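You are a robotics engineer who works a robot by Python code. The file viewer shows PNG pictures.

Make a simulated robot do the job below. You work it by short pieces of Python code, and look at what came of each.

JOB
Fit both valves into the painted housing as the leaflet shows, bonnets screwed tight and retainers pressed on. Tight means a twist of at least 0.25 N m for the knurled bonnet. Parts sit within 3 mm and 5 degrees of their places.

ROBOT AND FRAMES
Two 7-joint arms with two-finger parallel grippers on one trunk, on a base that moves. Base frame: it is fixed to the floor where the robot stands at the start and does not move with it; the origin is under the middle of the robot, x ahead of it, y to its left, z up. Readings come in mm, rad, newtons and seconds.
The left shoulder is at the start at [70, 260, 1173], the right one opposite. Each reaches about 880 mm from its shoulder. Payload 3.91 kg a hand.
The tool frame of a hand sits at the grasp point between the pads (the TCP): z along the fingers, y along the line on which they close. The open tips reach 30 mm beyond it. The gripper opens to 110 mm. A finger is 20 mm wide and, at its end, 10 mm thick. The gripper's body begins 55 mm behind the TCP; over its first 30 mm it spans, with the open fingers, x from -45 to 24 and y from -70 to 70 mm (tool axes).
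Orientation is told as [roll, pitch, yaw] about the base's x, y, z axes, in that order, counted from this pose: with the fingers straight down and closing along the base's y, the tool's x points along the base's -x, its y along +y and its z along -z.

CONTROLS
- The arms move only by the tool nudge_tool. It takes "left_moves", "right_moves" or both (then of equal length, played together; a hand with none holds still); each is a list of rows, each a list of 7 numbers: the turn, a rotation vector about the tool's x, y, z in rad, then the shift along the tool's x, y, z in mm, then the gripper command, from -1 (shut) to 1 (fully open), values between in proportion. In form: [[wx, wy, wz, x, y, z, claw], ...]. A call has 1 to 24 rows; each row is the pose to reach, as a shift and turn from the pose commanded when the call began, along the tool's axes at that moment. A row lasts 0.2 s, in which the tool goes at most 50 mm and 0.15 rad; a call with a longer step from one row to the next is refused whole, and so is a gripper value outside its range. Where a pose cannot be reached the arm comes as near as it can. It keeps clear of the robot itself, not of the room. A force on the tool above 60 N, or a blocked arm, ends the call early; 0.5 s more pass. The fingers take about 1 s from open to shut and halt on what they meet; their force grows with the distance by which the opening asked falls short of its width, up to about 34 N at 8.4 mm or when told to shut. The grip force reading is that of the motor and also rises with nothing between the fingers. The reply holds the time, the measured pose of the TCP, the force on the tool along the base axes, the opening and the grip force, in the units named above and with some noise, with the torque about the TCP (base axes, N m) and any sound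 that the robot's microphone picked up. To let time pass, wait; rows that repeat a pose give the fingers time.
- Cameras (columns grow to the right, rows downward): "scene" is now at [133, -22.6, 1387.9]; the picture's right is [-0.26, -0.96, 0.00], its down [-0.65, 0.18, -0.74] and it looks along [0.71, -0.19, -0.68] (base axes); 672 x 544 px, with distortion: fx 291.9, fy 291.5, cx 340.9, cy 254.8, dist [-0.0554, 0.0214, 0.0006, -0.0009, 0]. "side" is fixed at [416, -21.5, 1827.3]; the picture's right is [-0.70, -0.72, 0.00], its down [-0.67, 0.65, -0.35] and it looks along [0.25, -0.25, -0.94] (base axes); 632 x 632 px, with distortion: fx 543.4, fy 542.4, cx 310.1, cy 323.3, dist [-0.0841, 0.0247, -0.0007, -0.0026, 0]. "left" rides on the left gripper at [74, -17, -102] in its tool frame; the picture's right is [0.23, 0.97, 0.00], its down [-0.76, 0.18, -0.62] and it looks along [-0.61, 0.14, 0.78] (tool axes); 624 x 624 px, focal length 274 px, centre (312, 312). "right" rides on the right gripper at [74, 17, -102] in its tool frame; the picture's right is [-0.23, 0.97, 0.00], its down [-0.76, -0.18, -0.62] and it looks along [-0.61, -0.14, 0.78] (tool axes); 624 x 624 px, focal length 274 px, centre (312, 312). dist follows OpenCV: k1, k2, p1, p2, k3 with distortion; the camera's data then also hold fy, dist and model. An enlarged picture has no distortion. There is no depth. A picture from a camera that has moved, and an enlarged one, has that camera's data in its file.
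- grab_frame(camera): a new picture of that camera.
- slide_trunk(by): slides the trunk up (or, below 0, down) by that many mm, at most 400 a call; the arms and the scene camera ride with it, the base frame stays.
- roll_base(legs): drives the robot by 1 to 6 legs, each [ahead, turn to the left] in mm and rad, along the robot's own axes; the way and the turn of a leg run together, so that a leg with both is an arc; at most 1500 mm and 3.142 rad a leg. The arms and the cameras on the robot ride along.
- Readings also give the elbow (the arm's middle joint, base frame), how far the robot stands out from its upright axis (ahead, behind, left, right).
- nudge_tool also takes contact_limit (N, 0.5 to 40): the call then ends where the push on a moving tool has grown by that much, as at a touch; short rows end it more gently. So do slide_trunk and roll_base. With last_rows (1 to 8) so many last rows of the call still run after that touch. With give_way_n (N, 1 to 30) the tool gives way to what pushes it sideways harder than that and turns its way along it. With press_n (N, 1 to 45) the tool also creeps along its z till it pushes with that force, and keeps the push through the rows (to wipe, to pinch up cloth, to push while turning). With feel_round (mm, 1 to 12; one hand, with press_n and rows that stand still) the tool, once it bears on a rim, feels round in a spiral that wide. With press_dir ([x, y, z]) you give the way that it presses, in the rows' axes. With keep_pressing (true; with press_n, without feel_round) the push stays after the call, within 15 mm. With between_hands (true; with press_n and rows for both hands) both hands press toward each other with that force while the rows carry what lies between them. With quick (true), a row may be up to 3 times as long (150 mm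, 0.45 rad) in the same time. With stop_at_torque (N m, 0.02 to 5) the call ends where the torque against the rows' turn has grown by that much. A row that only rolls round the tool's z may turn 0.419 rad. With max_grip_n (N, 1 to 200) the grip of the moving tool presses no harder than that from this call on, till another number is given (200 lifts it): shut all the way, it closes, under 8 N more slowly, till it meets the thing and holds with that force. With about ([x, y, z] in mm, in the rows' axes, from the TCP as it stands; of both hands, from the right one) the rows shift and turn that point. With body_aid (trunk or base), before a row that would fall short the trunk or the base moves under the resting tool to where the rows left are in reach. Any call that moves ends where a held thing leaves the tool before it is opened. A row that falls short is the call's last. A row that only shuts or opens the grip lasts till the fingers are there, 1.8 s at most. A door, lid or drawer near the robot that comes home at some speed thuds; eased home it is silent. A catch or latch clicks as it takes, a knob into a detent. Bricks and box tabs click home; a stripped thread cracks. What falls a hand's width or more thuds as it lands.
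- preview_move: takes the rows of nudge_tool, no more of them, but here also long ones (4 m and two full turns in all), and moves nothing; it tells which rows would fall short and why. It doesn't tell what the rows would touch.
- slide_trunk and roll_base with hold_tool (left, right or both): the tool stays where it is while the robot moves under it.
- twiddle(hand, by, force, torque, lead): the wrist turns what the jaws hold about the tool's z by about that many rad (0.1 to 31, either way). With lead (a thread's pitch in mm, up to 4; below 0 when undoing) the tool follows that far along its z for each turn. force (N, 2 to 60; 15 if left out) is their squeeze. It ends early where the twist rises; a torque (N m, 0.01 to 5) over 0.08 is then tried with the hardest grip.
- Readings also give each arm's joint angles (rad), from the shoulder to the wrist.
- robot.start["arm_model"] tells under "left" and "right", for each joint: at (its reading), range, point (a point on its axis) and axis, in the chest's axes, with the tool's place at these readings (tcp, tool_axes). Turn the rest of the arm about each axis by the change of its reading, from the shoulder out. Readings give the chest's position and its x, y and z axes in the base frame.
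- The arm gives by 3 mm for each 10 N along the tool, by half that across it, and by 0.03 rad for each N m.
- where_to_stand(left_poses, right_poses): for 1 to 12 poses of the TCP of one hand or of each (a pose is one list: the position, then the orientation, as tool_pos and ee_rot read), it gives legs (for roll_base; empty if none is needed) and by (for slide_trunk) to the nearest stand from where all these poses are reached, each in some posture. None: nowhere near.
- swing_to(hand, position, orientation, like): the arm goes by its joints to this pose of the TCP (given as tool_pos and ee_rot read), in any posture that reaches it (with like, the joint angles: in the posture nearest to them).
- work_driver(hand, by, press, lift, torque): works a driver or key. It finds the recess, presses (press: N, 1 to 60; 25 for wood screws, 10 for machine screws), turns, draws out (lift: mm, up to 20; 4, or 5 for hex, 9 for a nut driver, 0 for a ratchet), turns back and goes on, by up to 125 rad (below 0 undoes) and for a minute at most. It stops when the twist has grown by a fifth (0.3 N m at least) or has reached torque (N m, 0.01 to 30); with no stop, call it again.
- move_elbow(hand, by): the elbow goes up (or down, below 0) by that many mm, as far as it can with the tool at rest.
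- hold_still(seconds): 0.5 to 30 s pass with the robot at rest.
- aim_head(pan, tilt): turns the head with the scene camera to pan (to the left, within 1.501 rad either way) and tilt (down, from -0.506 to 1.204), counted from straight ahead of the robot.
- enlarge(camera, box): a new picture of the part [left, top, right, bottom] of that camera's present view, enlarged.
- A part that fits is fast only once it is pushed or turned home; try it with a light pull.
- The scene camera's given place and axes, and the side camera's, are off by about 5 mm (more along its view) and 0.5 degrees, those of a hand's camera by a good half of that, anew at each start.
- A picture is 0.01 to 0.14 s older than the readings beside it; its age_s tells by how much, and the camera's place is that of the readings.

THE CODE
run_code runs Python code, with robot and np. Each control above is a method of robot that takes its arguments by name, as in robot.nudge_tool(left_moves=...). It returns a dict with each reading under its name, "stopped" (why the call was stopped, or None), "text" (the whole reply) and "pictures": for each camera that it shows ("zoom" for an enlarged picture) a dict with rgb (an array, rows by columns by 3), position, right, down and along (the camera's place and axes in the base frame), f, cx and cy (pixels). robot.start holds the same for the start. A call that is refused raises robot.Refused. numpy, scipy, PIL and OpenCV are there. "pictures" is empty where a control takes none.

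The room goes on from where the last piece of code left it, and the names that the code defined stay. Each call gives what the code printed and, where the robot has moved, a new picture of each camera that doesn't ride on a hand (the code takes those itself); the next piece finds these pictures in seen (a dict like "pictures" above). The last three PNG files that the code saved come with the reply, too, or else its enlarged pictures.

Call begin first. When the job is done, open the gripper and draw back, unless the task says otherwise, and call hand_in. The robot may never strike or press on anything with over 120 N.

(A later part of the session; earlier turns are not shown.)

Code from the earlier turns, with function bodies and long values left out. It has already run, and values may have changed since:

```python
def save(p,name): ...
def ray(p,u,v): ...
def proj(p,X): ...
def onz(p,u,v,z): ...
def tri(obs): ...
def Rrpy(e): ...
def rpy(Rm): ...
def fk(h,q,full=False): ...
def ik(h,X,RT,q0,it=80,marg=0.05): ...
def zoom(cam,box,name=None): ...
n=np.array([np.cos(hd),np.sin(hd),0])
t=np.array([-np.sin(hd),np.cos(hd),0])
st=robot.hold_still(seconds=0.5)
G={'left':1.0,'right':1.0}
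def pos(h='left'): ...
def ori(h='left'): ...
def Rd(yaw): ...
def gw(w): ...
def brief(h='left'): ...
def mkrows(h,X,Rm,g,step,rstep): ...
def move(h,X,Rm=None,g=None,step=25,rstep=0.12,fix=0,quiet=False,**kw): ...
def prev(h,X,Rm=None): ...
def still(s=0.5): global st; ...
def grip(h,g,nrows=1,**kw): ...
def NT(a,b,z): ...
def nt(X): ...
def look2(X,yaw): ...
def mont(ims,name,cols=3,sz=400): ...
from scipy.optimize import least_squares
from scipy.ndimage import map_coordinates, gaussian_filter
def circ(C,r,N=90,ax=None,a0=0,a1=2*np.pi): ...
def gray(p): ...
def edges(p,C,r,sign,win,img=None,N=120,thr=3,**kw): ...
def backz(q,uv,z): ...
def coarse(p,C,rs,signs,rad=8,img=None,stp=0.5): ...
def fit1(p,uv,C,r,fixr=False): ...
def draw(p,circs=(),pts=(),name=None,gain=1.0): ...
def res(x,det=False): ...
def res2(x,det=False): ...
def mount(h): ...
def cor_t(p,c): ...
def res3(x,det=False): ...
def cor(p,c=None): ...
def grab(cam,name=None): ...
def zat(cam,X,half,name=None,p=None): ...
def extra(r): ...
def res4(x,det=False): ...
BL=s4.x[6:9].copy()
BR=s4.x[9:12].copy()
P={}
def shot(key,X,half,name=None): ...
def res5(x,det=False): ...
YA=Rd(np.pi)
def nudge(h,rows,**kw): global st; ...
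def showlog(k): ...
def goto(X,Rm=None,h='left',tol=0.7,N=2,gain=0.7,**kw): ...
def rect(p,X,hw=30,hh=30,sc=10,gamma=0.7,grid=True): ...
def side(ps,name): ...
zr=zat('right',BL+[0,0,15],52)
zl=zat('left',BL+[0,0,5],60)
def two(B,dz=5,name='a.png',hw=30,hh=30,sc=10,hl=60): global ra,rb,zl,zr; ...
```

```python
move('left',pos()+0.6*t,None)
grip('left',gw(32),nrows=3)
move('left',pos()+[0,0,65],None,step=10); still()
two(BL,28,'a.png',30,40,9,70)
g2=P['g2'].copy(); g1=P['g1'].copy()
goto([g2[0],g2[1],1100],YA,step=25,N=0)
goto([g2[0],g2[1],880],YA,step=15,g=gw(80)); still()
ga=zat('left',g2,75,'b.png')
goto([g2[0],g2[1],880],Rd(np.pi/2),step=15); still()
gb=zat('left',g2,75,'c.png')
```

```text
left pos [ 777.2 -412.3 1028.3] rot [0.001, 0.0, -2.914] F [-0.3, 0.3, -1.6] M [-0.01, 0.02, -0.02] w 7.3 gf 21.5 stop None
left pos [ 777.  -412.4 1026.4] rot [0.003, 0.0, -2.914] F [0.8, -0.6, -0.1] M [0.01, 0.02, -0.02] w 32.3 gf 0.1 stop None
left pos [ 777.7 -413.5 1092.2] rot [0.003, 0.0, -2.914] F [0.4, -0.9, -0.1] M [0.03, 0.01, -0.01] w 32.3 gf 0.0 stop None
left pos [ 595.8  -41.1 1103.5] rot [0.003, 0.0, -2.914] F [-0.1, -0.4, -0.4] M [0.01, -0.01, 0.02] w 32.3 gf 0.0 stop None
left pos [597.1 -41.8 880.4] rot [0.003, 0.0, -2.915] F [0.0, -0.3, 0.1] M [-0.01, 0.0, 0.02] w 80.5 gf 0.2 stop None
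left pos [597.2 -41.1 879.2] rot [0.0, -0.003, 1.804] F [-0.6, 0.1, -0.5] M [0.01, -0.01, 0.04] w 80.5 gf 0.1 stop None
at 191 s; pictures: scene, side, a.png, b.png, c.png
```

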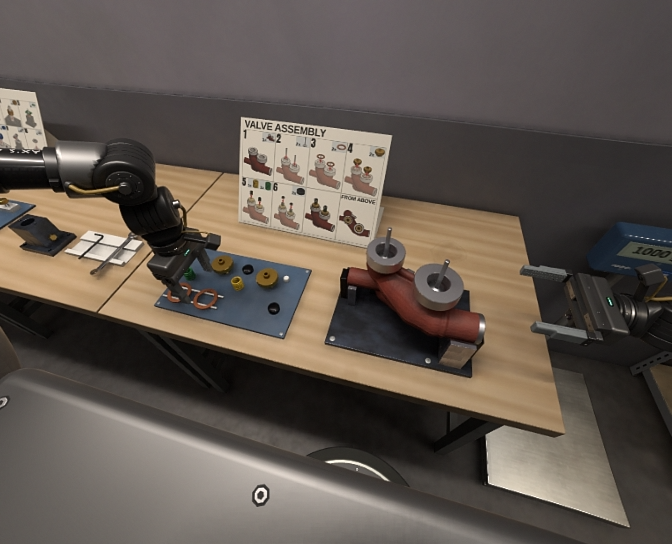

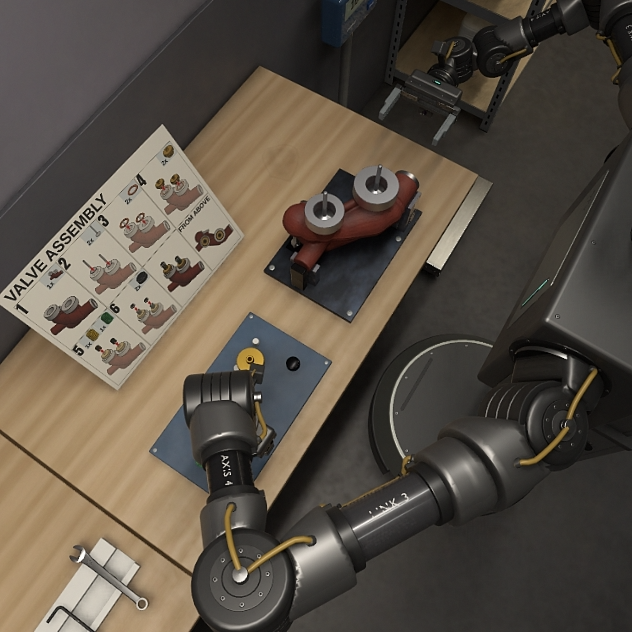

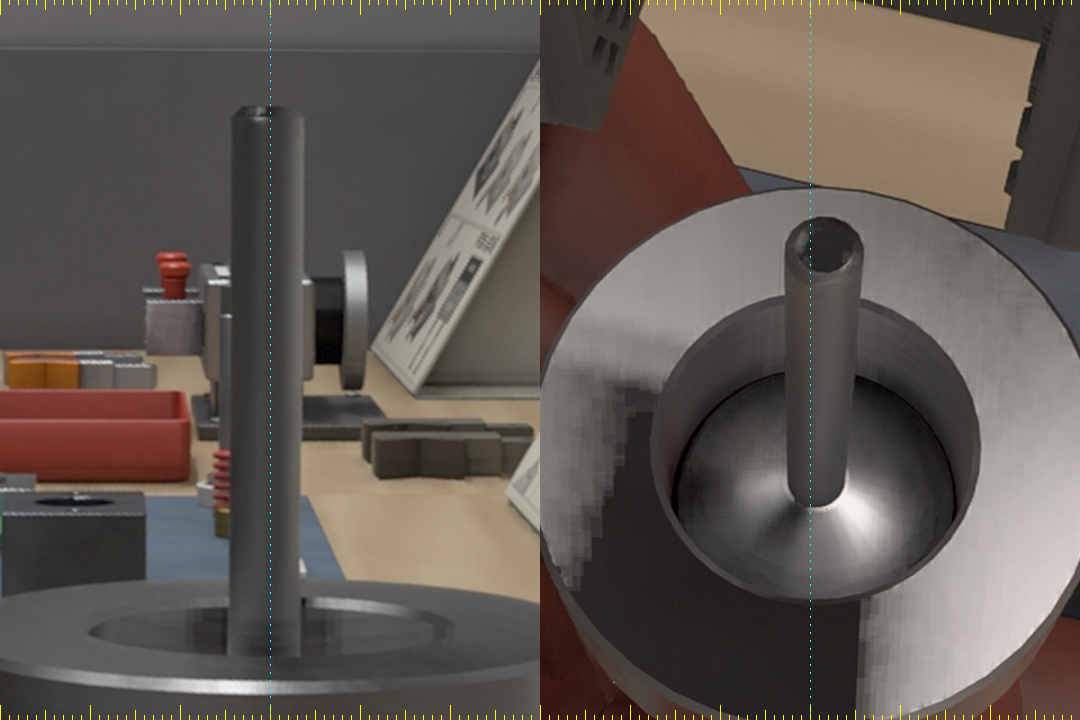

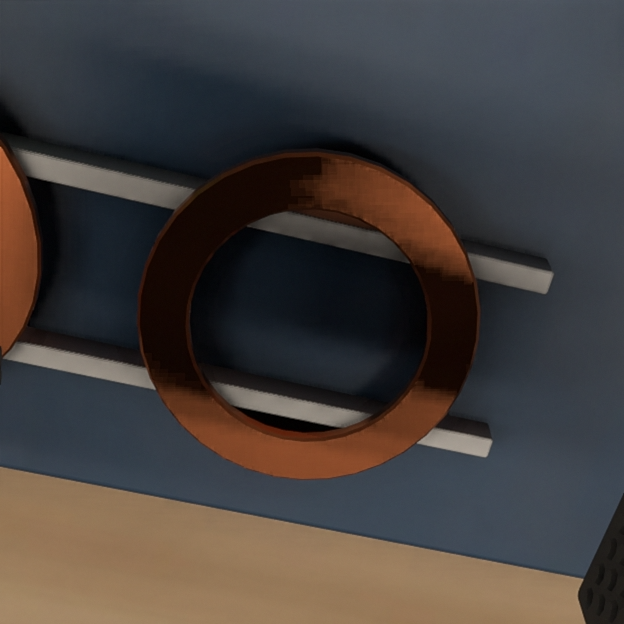

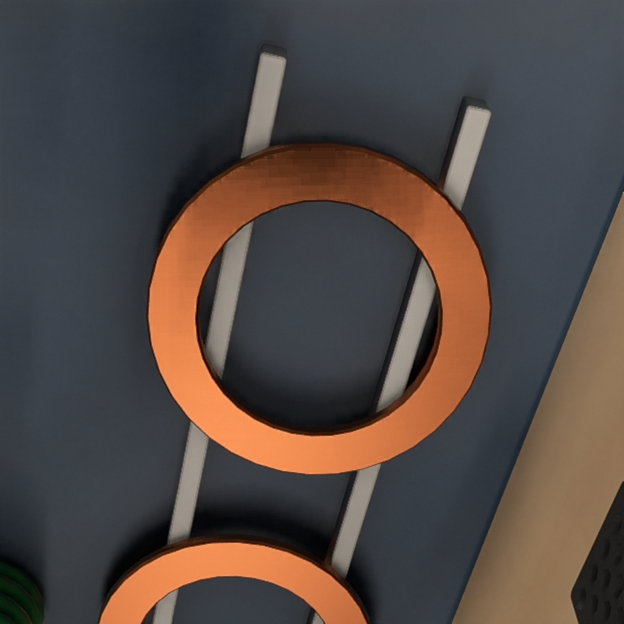

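```python
def cimg(p,kind):
    a=gaussian_filter(np.asarray(p['rgb']).astype(float),(0.8,0.8,0))
    if kind=='red': return 300*(a[...,0]-a[...,2])/(a.sum(2)+20)
    if kind=='green': return 300*(a[...,1]-a[...,2])/(a.sum(2)+20)
def fitring(p,C,r,sign,img=None,rad=5,wins=(10,4),fixr=False):
    c=coarse(p,C,[r],[sign],rad=rad,img=img,stp=1.0) if rad else np.array(C)
    for win in wins:
        uv=edges(p,c,r,sign,win,img=img); c,r2,ok=fit1(p,uv,c,r,fixr)
        if not fixr: r=r2
    return c,r,uv[ok]
def joint(obs,C,r):
    def f(x): return np.concatenate([np.linalg.norm(backz(cor(p),uv,x[2])[:,:2]-x[:2],axis=1)-x[3] for p,uv in obs])
    s=least_squares(f,np.r_[C,r],loss='soft_l1',f_scale=0.3); return s.x[:3],s.x[3],s.fun.std()
o=[]
for p in(ga,gb):
    c,r,uv=fitring(p,g2,30,-1,cimg(p,'red')); print(c,r,len(uv)); o.append((p,uv))
    c,r,uv=fitring(p,g2,21,1,cimg(p,'red')); print(c,r,len(uv))
C,r,e=joint(o,g2,30); print(C,r,e); g2=C
YB=Rd(np.pi/2)
goto([g2[0],g2[1],835],YB,step=10,contact_limit=4,g=gw(76)); still()
z=zat('left',g2,110,'a.png')
move('left',pos()+[0,0,-25],None,step=1.5,contact_limit=2.5); still()
ztray=pos()[2]-30; print('tray',ztray)
zs=zat('scene',g2,46,'b.png'); z=zat('left',g2,110,'c.png')
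```

```text
[593.51 -42.47 795.32] 29.11671373086389 113
[594.26 -42.33 795.32] 20.1873219524562 47
[594.69 -39.98 795.32] 29.08683175231048 118
[595.37 -40.49 795.32] 20.050043057861778 62
[595.45 -41.65 799.96] 28.36291752685151 0.17236524081343452
left pos [595.5 -41.6 835.5] rot [-0.002, -0.003, 1.799] F [-0.2, 0.4, 1.2] M [0.01, -0.02, 0.0] w 76.1 gf 0.0 stop None
  >> stopped in row 14 (left hand): the force on the tool changed by as much as was asked; the commanded pose now lies on the row's line, as far along as the tool got
left pos [595.1 -42.6 818.5] rot [-0.002, -0.003, 1.799] F [1.0, 0.1, 0.2] M [0.02, 0.0, 0.0] w 76.1 gf 0.1 stop stopped in row 14 (left hand): the force on the tool changed by as much as was asked; the commanded pose now lies on the row's line, as far along as the tool got
tray 788.5
at 198 s; pictures: scene, side, a.png, b.png, c.png
```

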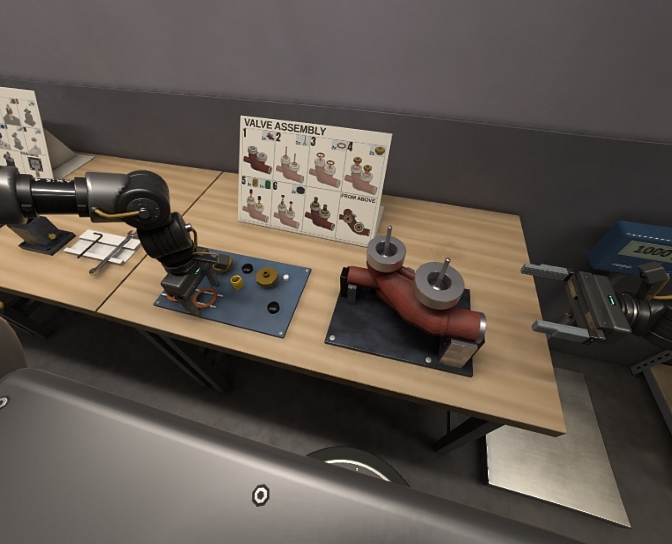

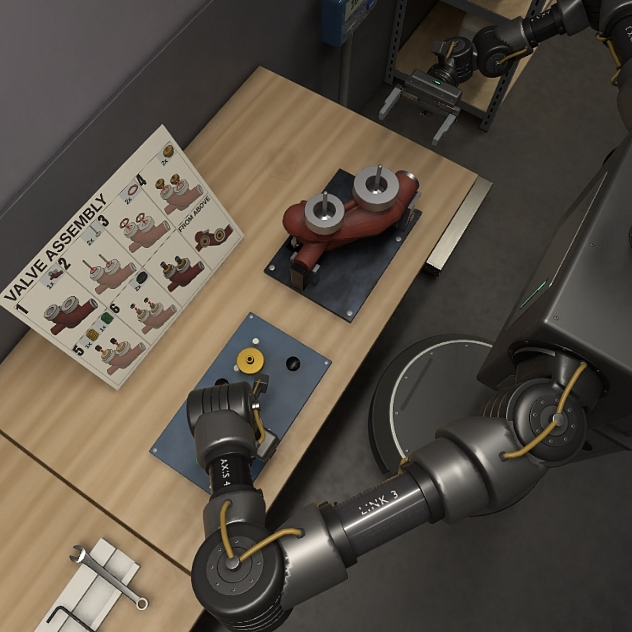

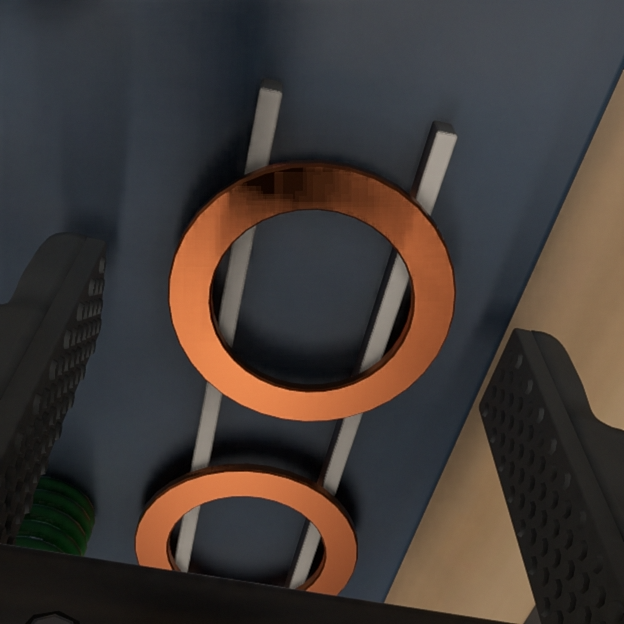

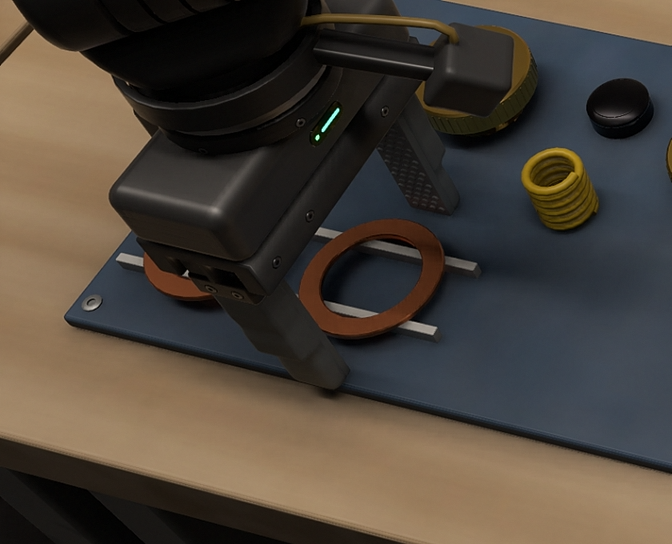

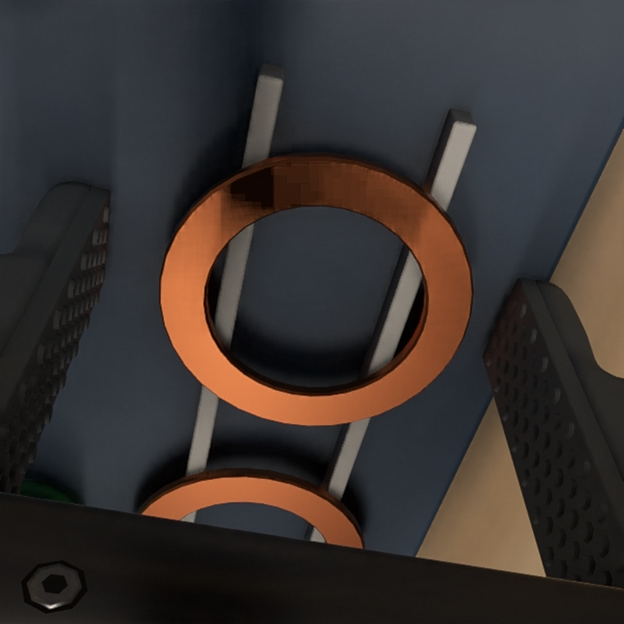

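```python
c,r,uv=fitring(z,[g2[0],g2[1],795.5],29,-1,cimg(z,'red')); print(c,r,'rel',nt(c-pos()))
move('left',[c[0],c[1],pos()[2]+2.5],None)
grip('left',-1,max_grip_n=12); still(); brief()
move('left',pos()+[0,0,30],None,step=5); still(); brief()
z=zat('left',pos()+[0,0,-27],110,'a.png'); zs=zat('scene',pos()+[0,0,-27],46,'b.png')
```

```text
[593.79 -40.02 795.5 ] 29.19187030503363 rel [ -0.69   2.81 -23.  ]
left pos [593.3 -40.9 819.5] rot [-0.002, -0.003, 1.799] F [0.4, -0.3, 0.5] M [-0.01, 0.01, 0.01] w 76.4 gf 0.1 stop None
left pos [595.  -40.2 820.8] rot [0.003, -0.005, 1.801] F [0.2, 0.2, -0.7] M [-0.02, -0.04, 0.03] w 57.4 gf 10.1 stop None
left pos [595.  -40.2 820.9] rot [0.003, -0.005, 1.801] F [-0.4, -0.7, 0.4] M [0.0, -0.02, 0.01] w 57.4 gf 10.9 stop None
left pos [594.1 -39.2 850.7] rot [0.001, -0.003, 1.801] F [-0.1, 0.6, -1.1] M [-0.02, -0.01, 0.0] w 57.4 gf 10.2 stop None
left pos [593.9 -39.2 850.4] rot [0.003, -0.005, 1.801] F [-1.1, -0.1, -1.0] M [0.03, -0.06, -0.01] w 57.4 gf 9.8 stop None
at 203 s; pictures: scene, side, a.png, b.png
```

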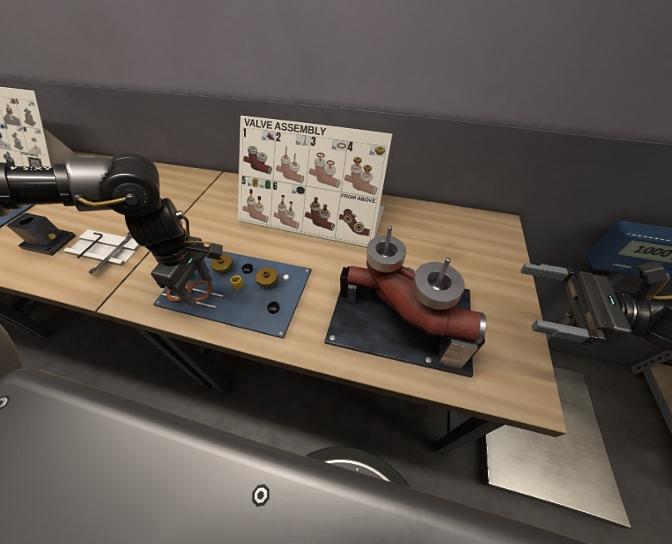

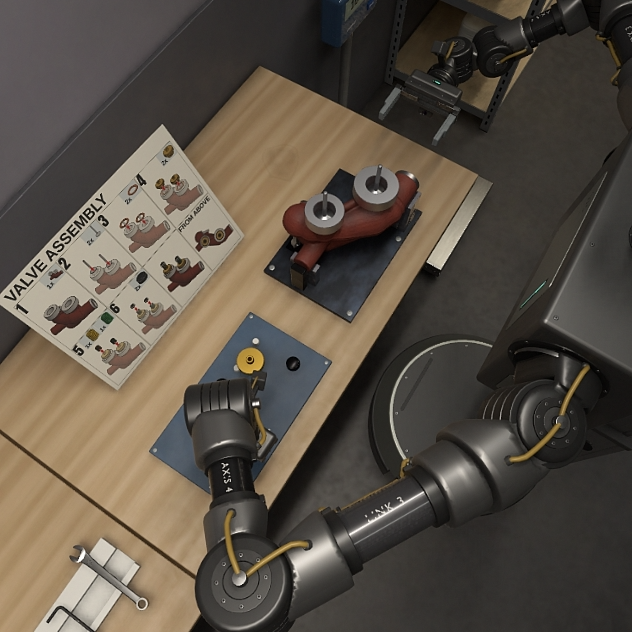

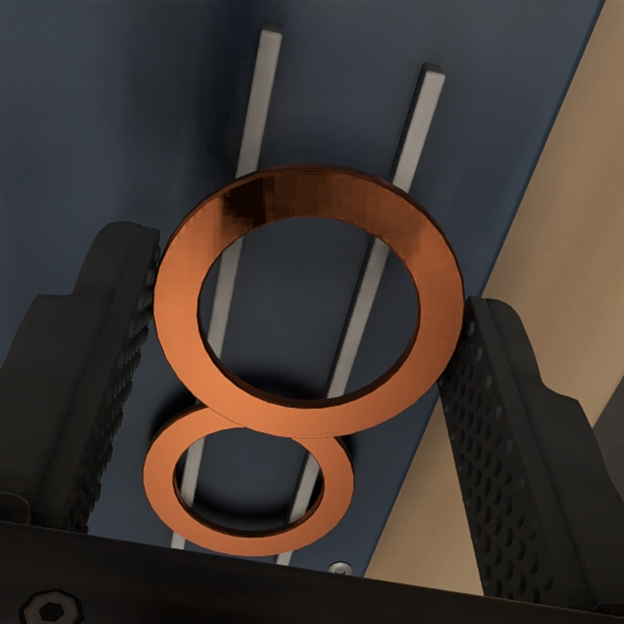

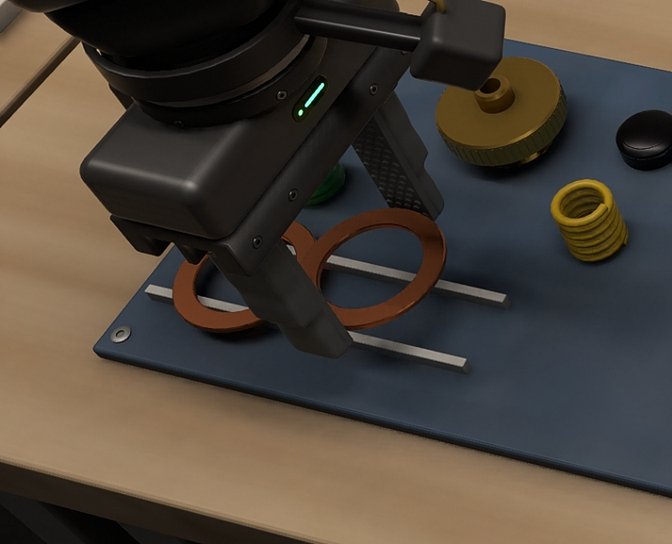

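```python
goto([pos()[0],pos()[1],1100],YA,step=20,N=0)
goto([BR[0],BR[1],1095],YA,step=20)
z=zat('left',pos()+[0,0,-27],110,'b.png')
goto([BR[0],BR[1],1013],YA,step=8,contact_limit=3); still()
two(BR,4,'a.png',40,30,8,110)
```

```text
left pos [ 592.8  -39.3 1101.4] rot [0.004, 0.008, -2.913] F [0.2, -0.7, 0.5] M [0.03, -0.01, 0.0] w 57.4 gf 9.8 stop None
left pos [ 750.4 -520.8 1094.3] rot [0.003, 0.006, -2.917] F [0.7, -1.0, -0.3] M [0.0, 0.03, -0.01] w 57.4 gf 9.7 stop None
left pos [ 750.7 -520.6 1013.4] rot [0.002, 0.004, -2.916] F [-1.0, -0.7, -1.0] M [-0.02, 0.01, -0.01] w 57.4 gf 10.2 stop None
at 219 s; pictures: scene, side, b.png, a.png
```

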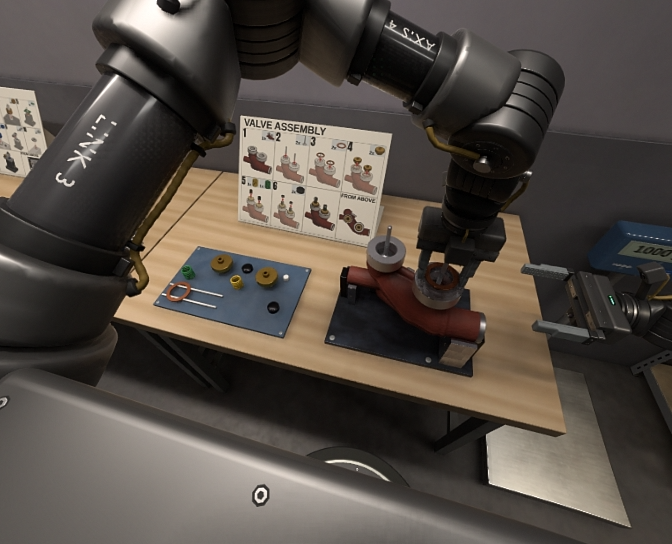

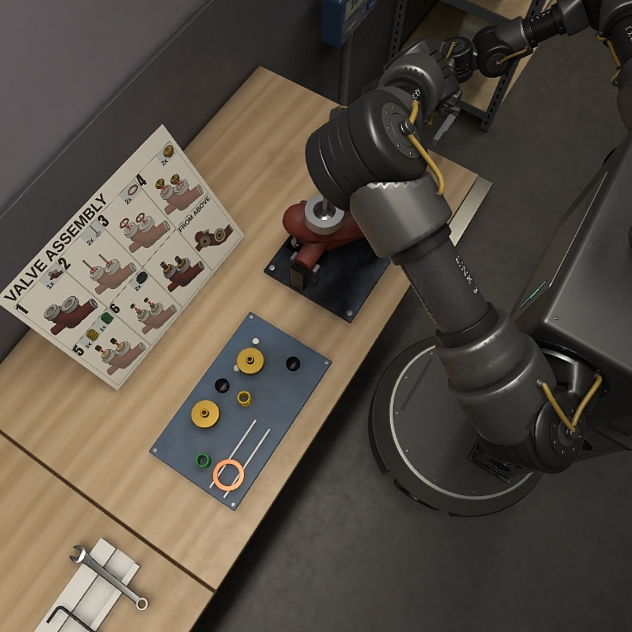

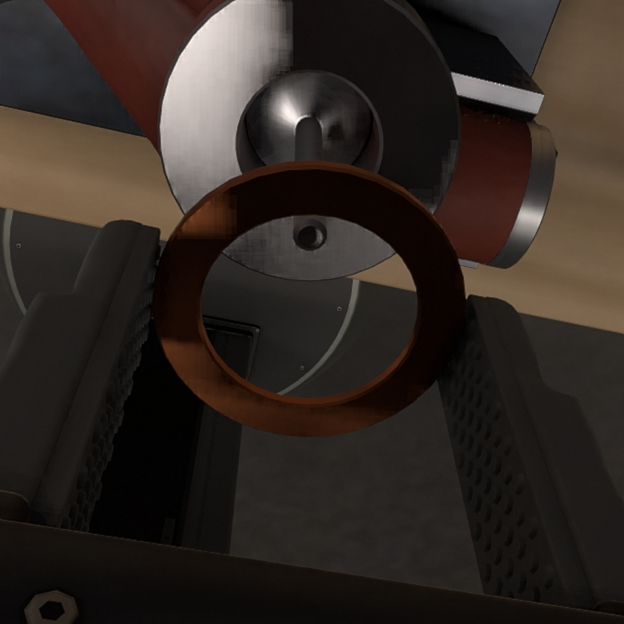

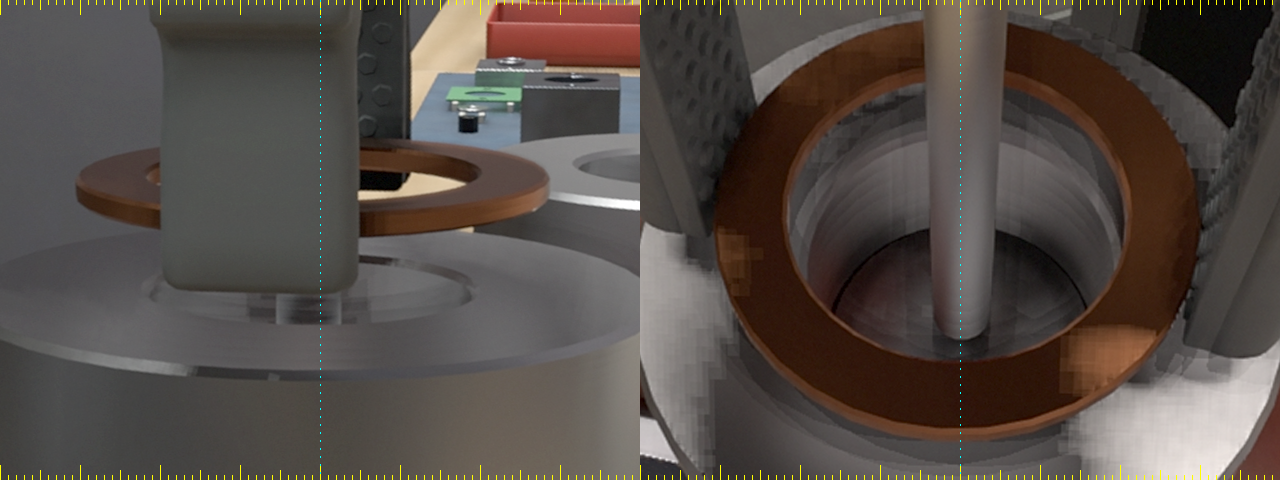

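```python
move('left',pos()+0.3*t+[0,0,-12],None,step=1,contact_limit=2.5); still()
two(BR,3,'a.png',50,30,7,130)
zs=zat('scene',BR,46); rs=rect(zs,BR+[0,0,3],55,45,7); side([rs],'b.png')
```

```text
>> stopped in row 10 (left hand): the force on the tool changed by as much as was asked; the commanded pose now lies on the row's line, as far along as the tool got
left pos [ 751.4 -522.8 1006.3] rot [0.0, 0.004, -2.916] F [-0.8, 0.2, 0.0] M [0.04, 0.01, -0.02] w 57.4 gf 10.2 stop stopped in row 10 (left hand): the force on the tool changed by as much as was asked; the commanded pose now lies on the row's line, as far along as the tool got
at 222 s; pictures: scene, side, a.png, b.png
```

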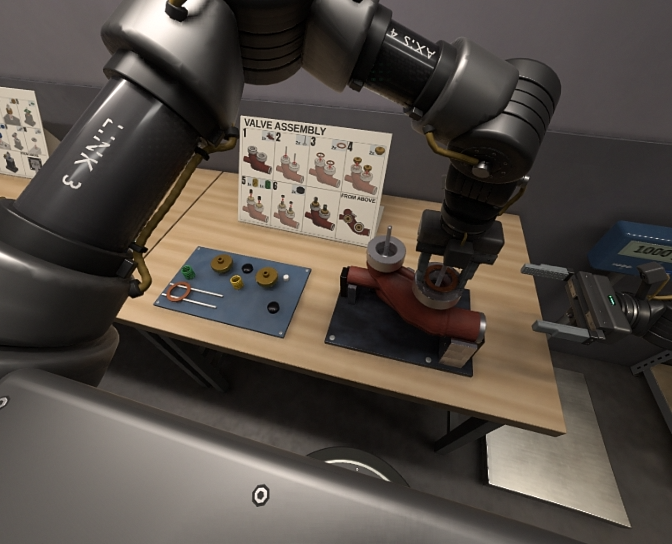

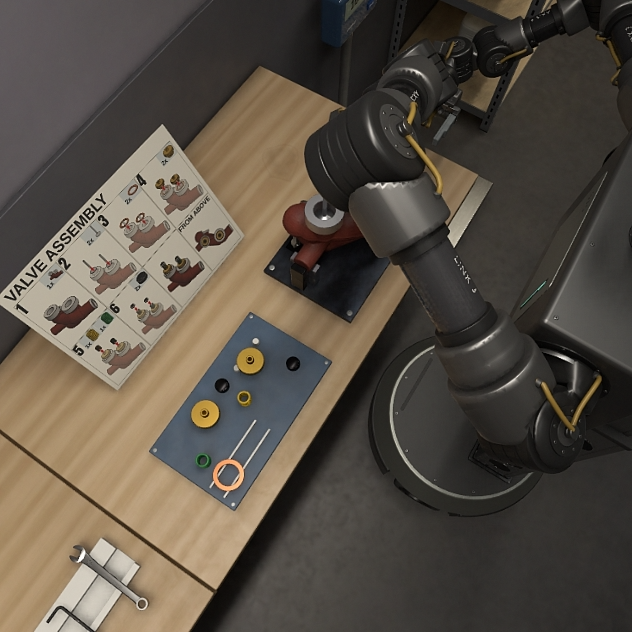

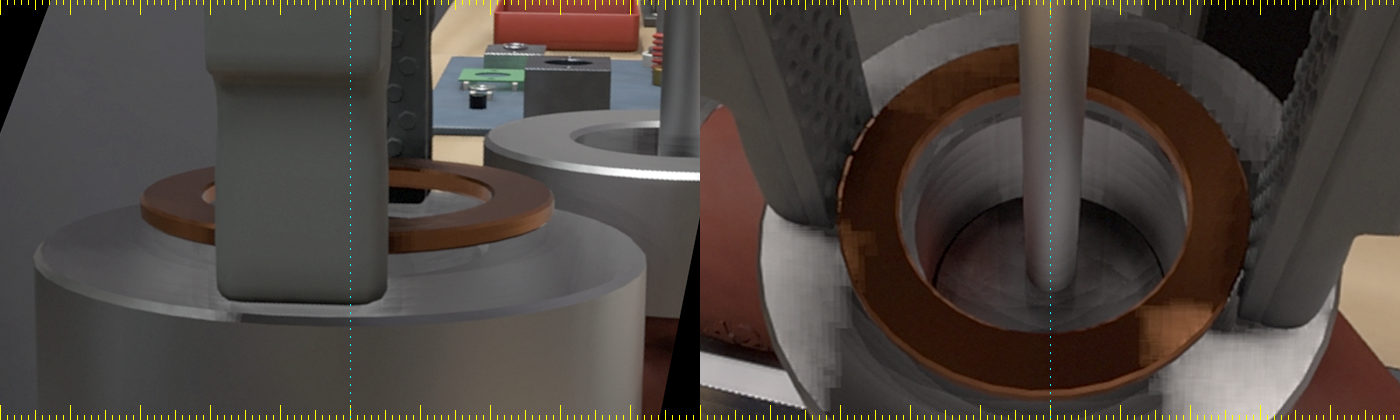

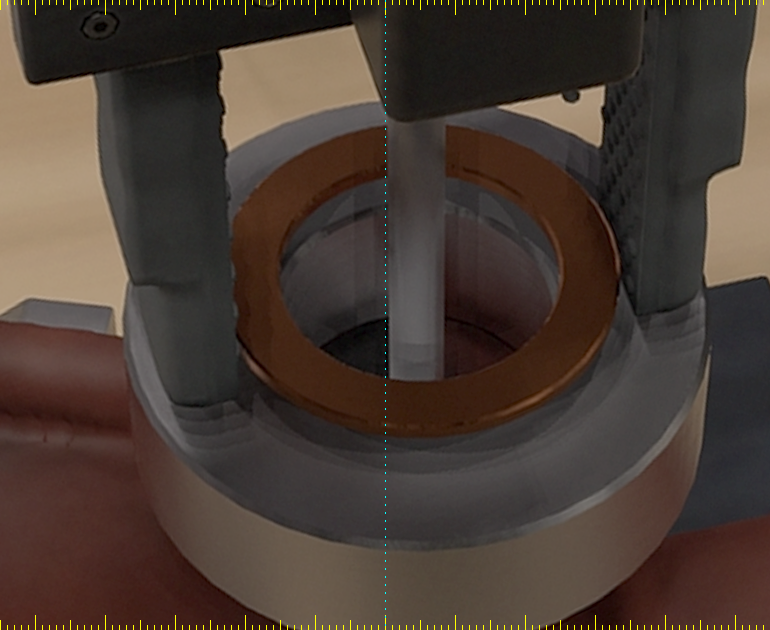

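```python
def shift(d,h='left',rows=2,**kw):
    r=mkrows(h,pos(h)+np.array(d),None,G[h],50,0.12); nudge(h,r+r[-1:]*(rows-1),**kw); brief(h)
shift(-0.7*n+0.5*t); still()
two(BR,3,'a.png',50,30,7,130)
```

```text
left pos [ 749.5 -522.  1007.1] rot [0.004, 0.008, -2.915] F [1.0, -0.4, 0.2] M [0.01, -0.02, -0.02] w 57.5 gf 9.5 stop None
at 223 s; pictures: scene, side, a.png
```

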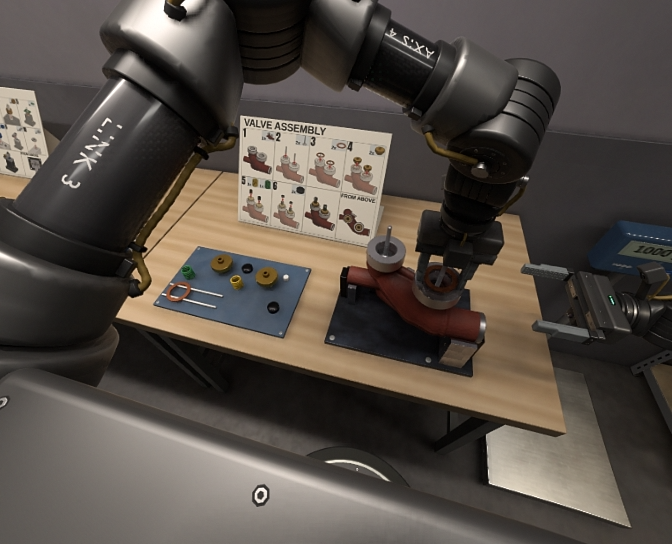

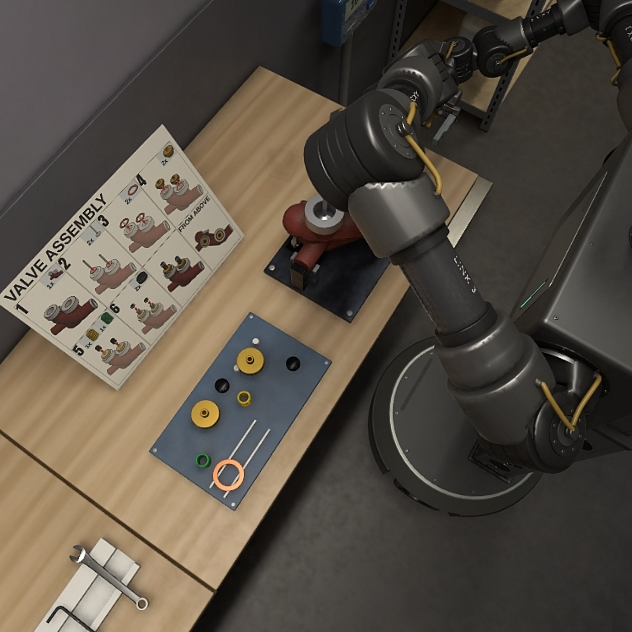

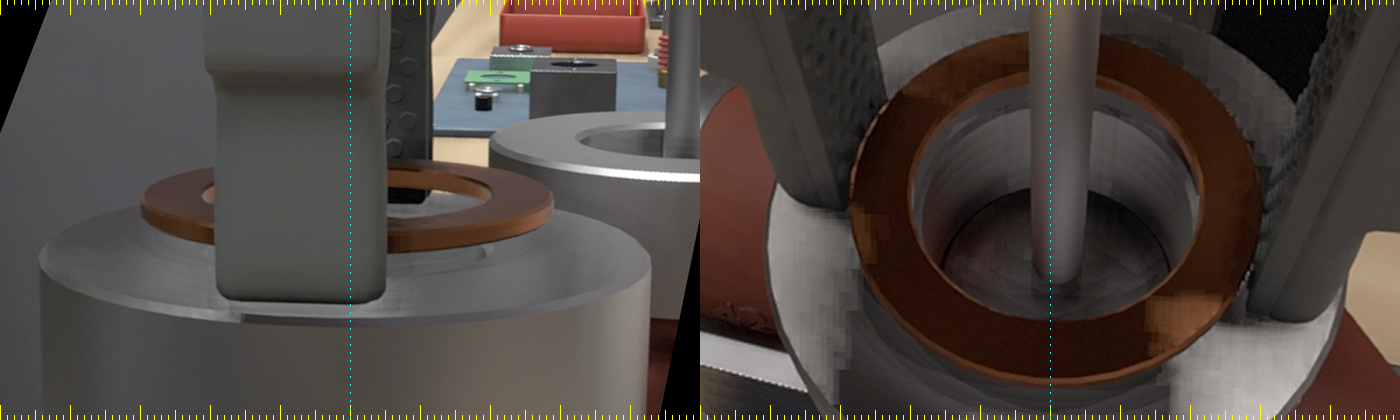

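```python
grip('left',gw(64),nrows=3); still()
grip('left',gw(76),nrows=2)
move('left',pos()+[0,0,85],None,step=10); still()
two(BR,3,'a.png',50,45,7,90)
goto([g1[0],g1[1],1100],YB,step=25,N=0)
goto([g1[0],g1[1],845],YB,step=15); still()
z=zat('left',g1,110,'b.png')
c,r,uv=fitring(z,[g1[0],g1[1],795.5],29,-1,cimg(z,'red')); print(c,r,'rel',nt(c-pos()))
```

```text
left pos [ 749.3 -523.4 1006.8] rot [0.001, 0.005, -2.915] F [1.1, 0.8, 0.9] M [0.02, 0.02, -0.03] w 64.5 gf 0.7 stop None
left pos [ 749.5 -523.8 1006.8] rot [0.003, 0.006, -2.916] F [-0.6, -0.4, -0.3] M [0.01, 0.02, -0.02] w 76.4 gf 0.0 stop None
left pos [ 750.1 -523.1 1090.4] rot [0.002, 0.005, -2.916] F [0.3, 0.4, -0.1] M [0.03, -0.02, 0.0] w 76.4 gf 0.0 stop None
  >> left hand out of reach, approached as far as the arm can: row 24 (row 24: joint 3, 5 at its end (1 is at the shoulder); short by 25.0 mm and 0.07 rad)
left pos [ 585.3    7.3 1098.7] rot [0.001, 0.001, 1.864] F [-0.6, 0.4, 0.5] M [0.0, -0.02, -0.04] w 76.4 gf 0.1 stop None
left pos [579.4  30.2 848.4] rot [-0.03, 0.001, 1.797] F [-1.8, -3.7, 20.8] M [0.18, -0.76, -0.11] w 76.2 gf 0.0 stop None
[577.25  30.89 795.5 ] 29.14046777521855 rel [ -1.85   1.14 -52.8 ]
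at 239 s; pictures: scene, side, a.png, b.png
```

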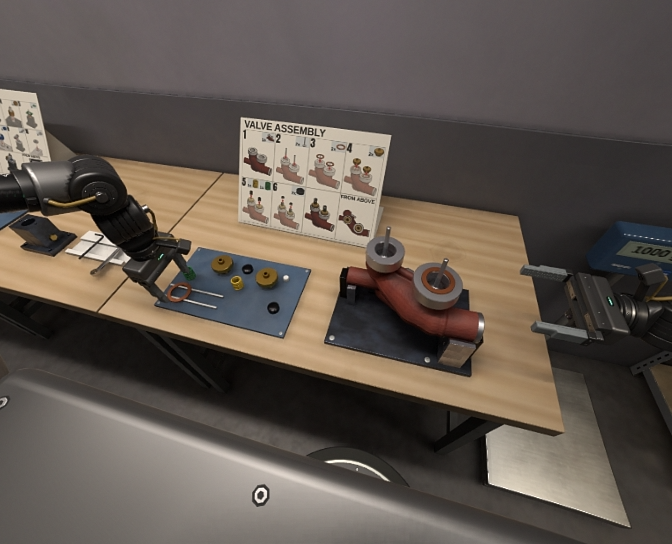

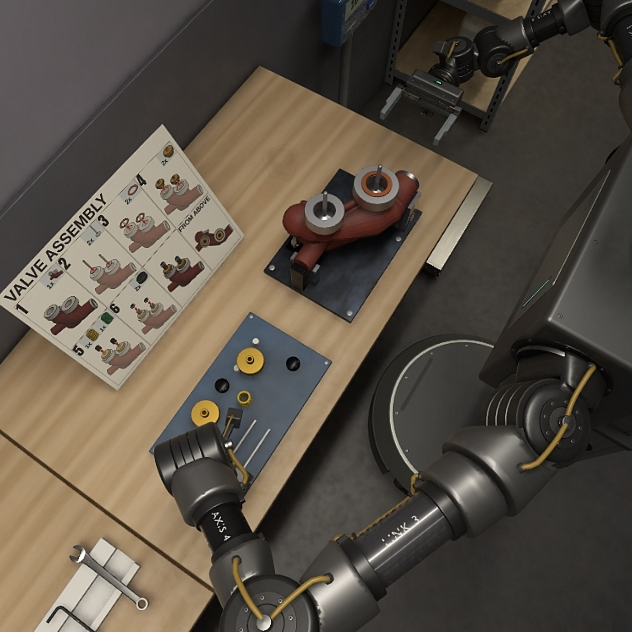

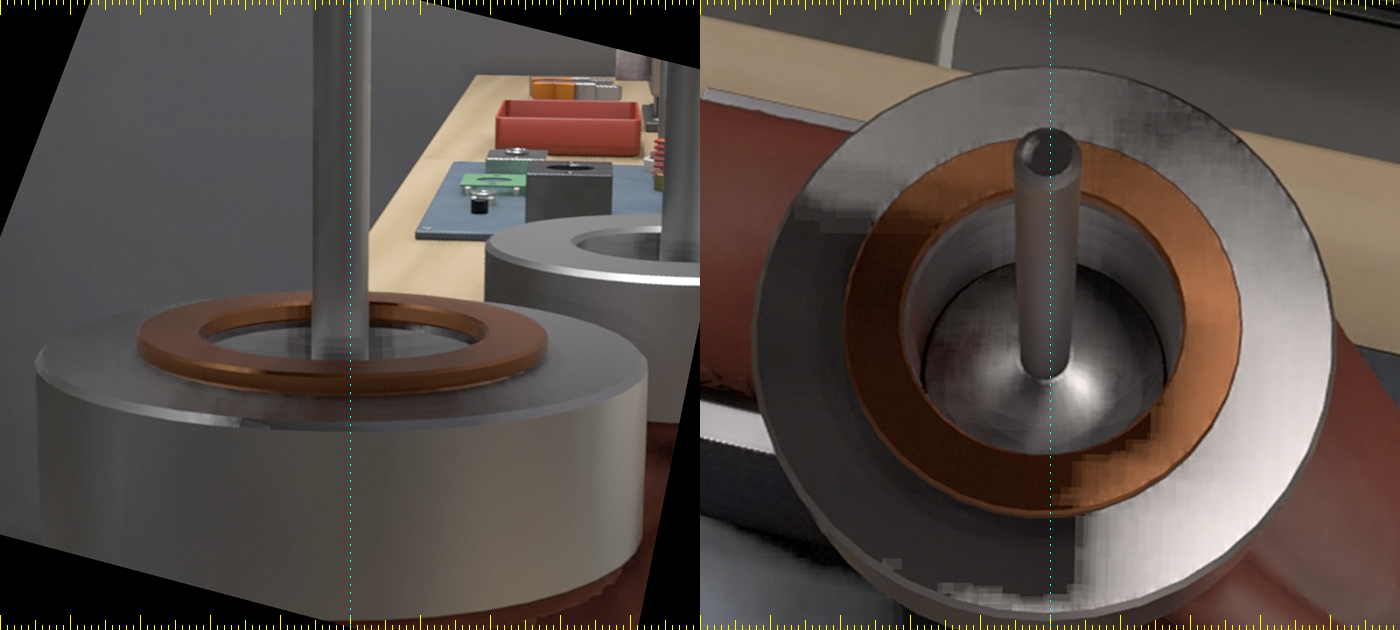

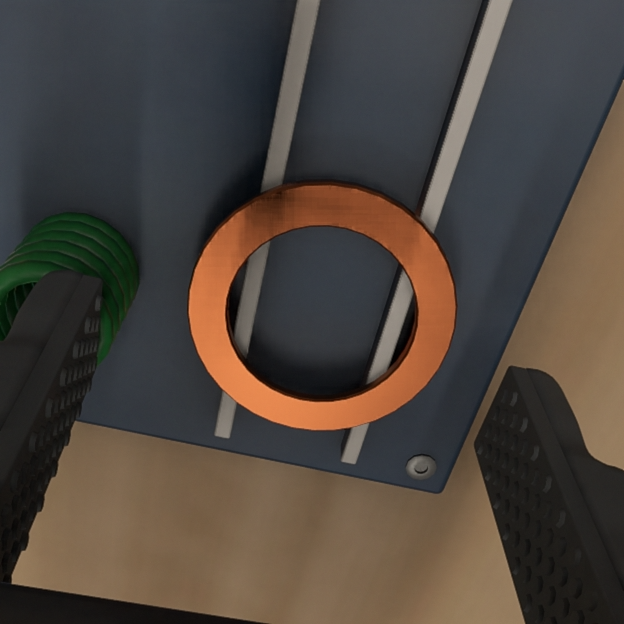

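```python
nudge('left',[[0,0,0,0,0,-d,G['left']] for d in(2,4,6,9,13,18,24,30,36)]); still(); brief()
z=zat('left',(g1+P['grn'])/2,110,'a.png')
goto([g1[0],g1[1],885],YA,step=15,contact_limit=4); still()
z=zat('left',(g1+P['grn'])/2,90)
q=cor(z)
c,r,uv=fitring(z,[g1[0],g1[1],795.5],29,-1,cimg(z,'red')); print(c,r,'rel',nt(c-pos()))
draw(z,[(c,r),(P['grn'],14)],name='b.png')
```

```text
left pos [579.   33.1 875.2] rot [-0.004, 0.002, 1.801] F [-0.1, -0.4, 0.4] M [-0.02, -0.02, -0.03] w 76.4 gf 0.0 stop None
left pos [578.3  32.  886.4] rot [0.0, -0.002, -2.912] F [0.5, 0.0, -0.1] M [0.01, 0.03, 0.01] w 76.4 gf 0.0 stop None
[576.08  29.86 795.5 ] 29.189123288059115 rel [ -2.63  -1.48 -91.  ]
at 247 s; pictures: scene, side, a.png, b.png
```

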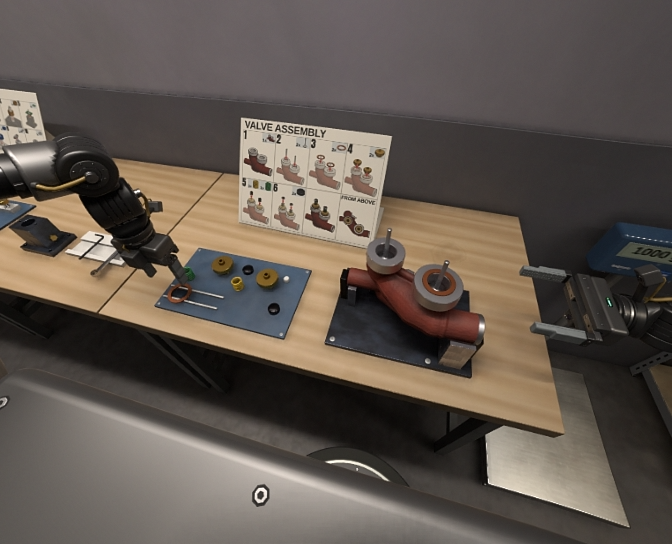

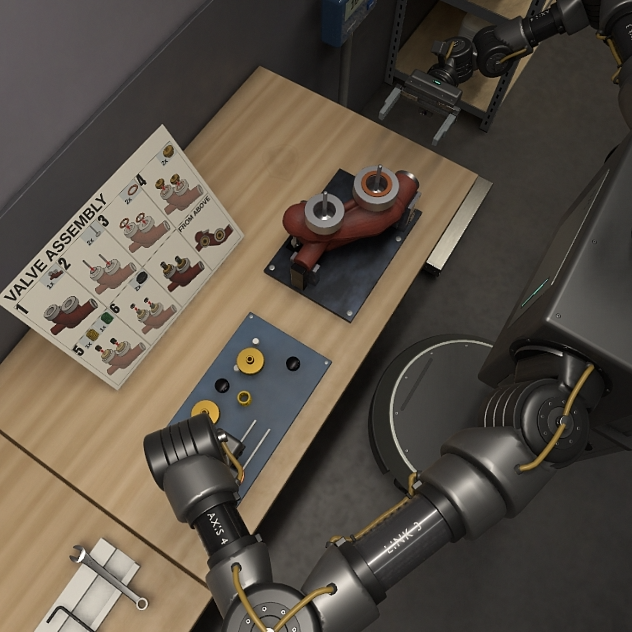

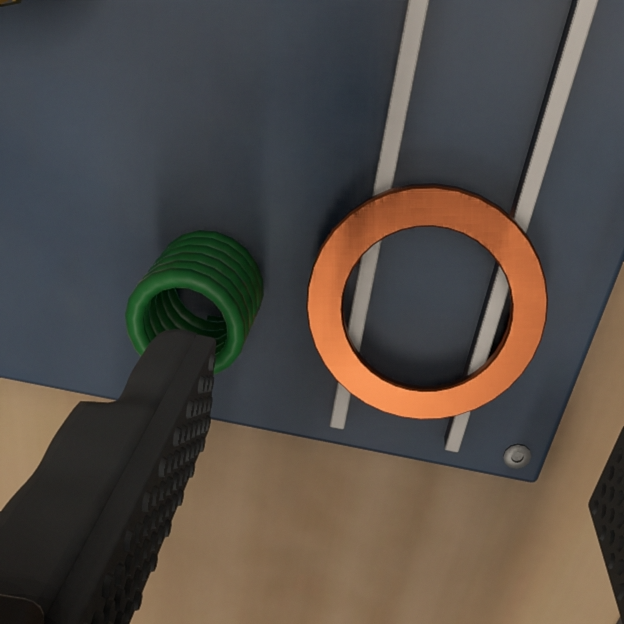

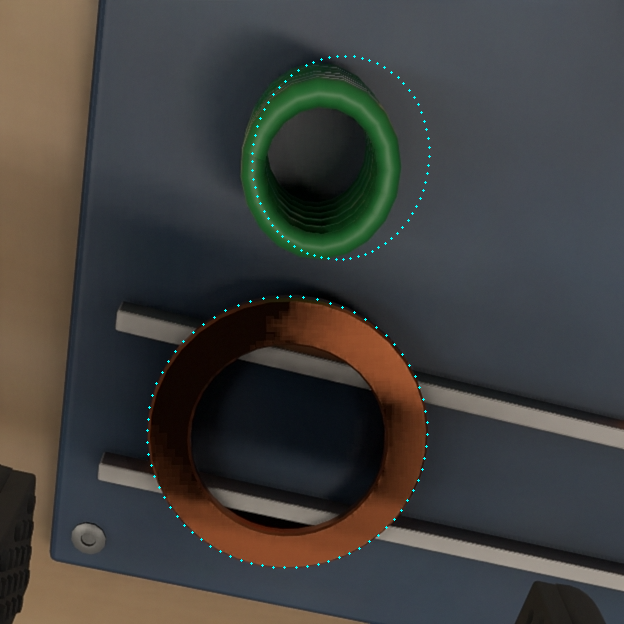

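```python
for uv in [(120,312),(117,329),(620,427),(620,445),(102,463),(99,478),(620,571),(620,588)]:
    print(uv,nt(onz(q,*uv,792.5)-c))
g1=c.copy()
```

```text
(120, 312) [17.8  37.56 -3.  ]
(117, 329) [14.49 37.76 -3.  ]
(620, 427) [ 17.94 -67.68  -3.  ]
(620, 445) [ 14.29 -69.4   -3.  ]
(102, 463) [-13.9   37.64  -3.  ]
(99, 478) [-17.47  37.9   -3.  ]
(620, 571) [-13.94 -82.71  -3.  ]
(620, 588) [-18.15 -84.7   -3.  ]
at 247 s; pictures: none, as the robot has not moved
```

```python
goto([g1[0],g1[1],835],None,step=10,contact_limit=3,g=gw(72)); still()
z=zat('left',g1,110)
c,r,uv=fitring(z,[g1[0],g1[1],795.5],29,-1,cimg(z,'red')); print(c,r,'rel',nt(c-pos()))
assert not st['stopped'] and np.linalg.norm((c-pos())[:2])<4
move('left',[c[0],c[1],812],None,step=1.5,contact_limit=2.5); still()
z=zat('left',g1,110,'a.png')
c,r,uv=fitring(z,[g1[0],g1[1],pos()[2]-23],29,-1,cimg(z,'red')); print(c,r,'rel',nt(c-pos()))
```

```text
left pos [576.4  29.9 835. ] rot [0.0, -0.003, -2.914] F [-0.2, 0.7, -0.3] M [0.02, -0.01, -0.01] w 71.7 gf 0.0 stop None
[575.93  29.83 795.5 ] 29.126049526557797 rel [ -0.48   0.04 -39.6 ]
  >> stopped in row 15 (left hand): the force on the tool changed by as much as was asked; the commanded pose now lies on the row's line, as far along as the tool got
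left pos [578.3  31.4 818.1] rot [0.0, -0.001, -2.914] F [0.1, 0.8, 0.4] M [-0.01, -0.01, -0.03] w 71.7 gf 0.1 stop stopped in row 15 (left hand): the force on the tool changed by as much as was asked; the commanded pose now lies on the row's line, as far along as the tool got
[576.22  29.08 795.1 ] 29.149405937227144 rel [ -0.53   0.71 -23.  ]
at 255 s; pictures: scene, side, a.png
```

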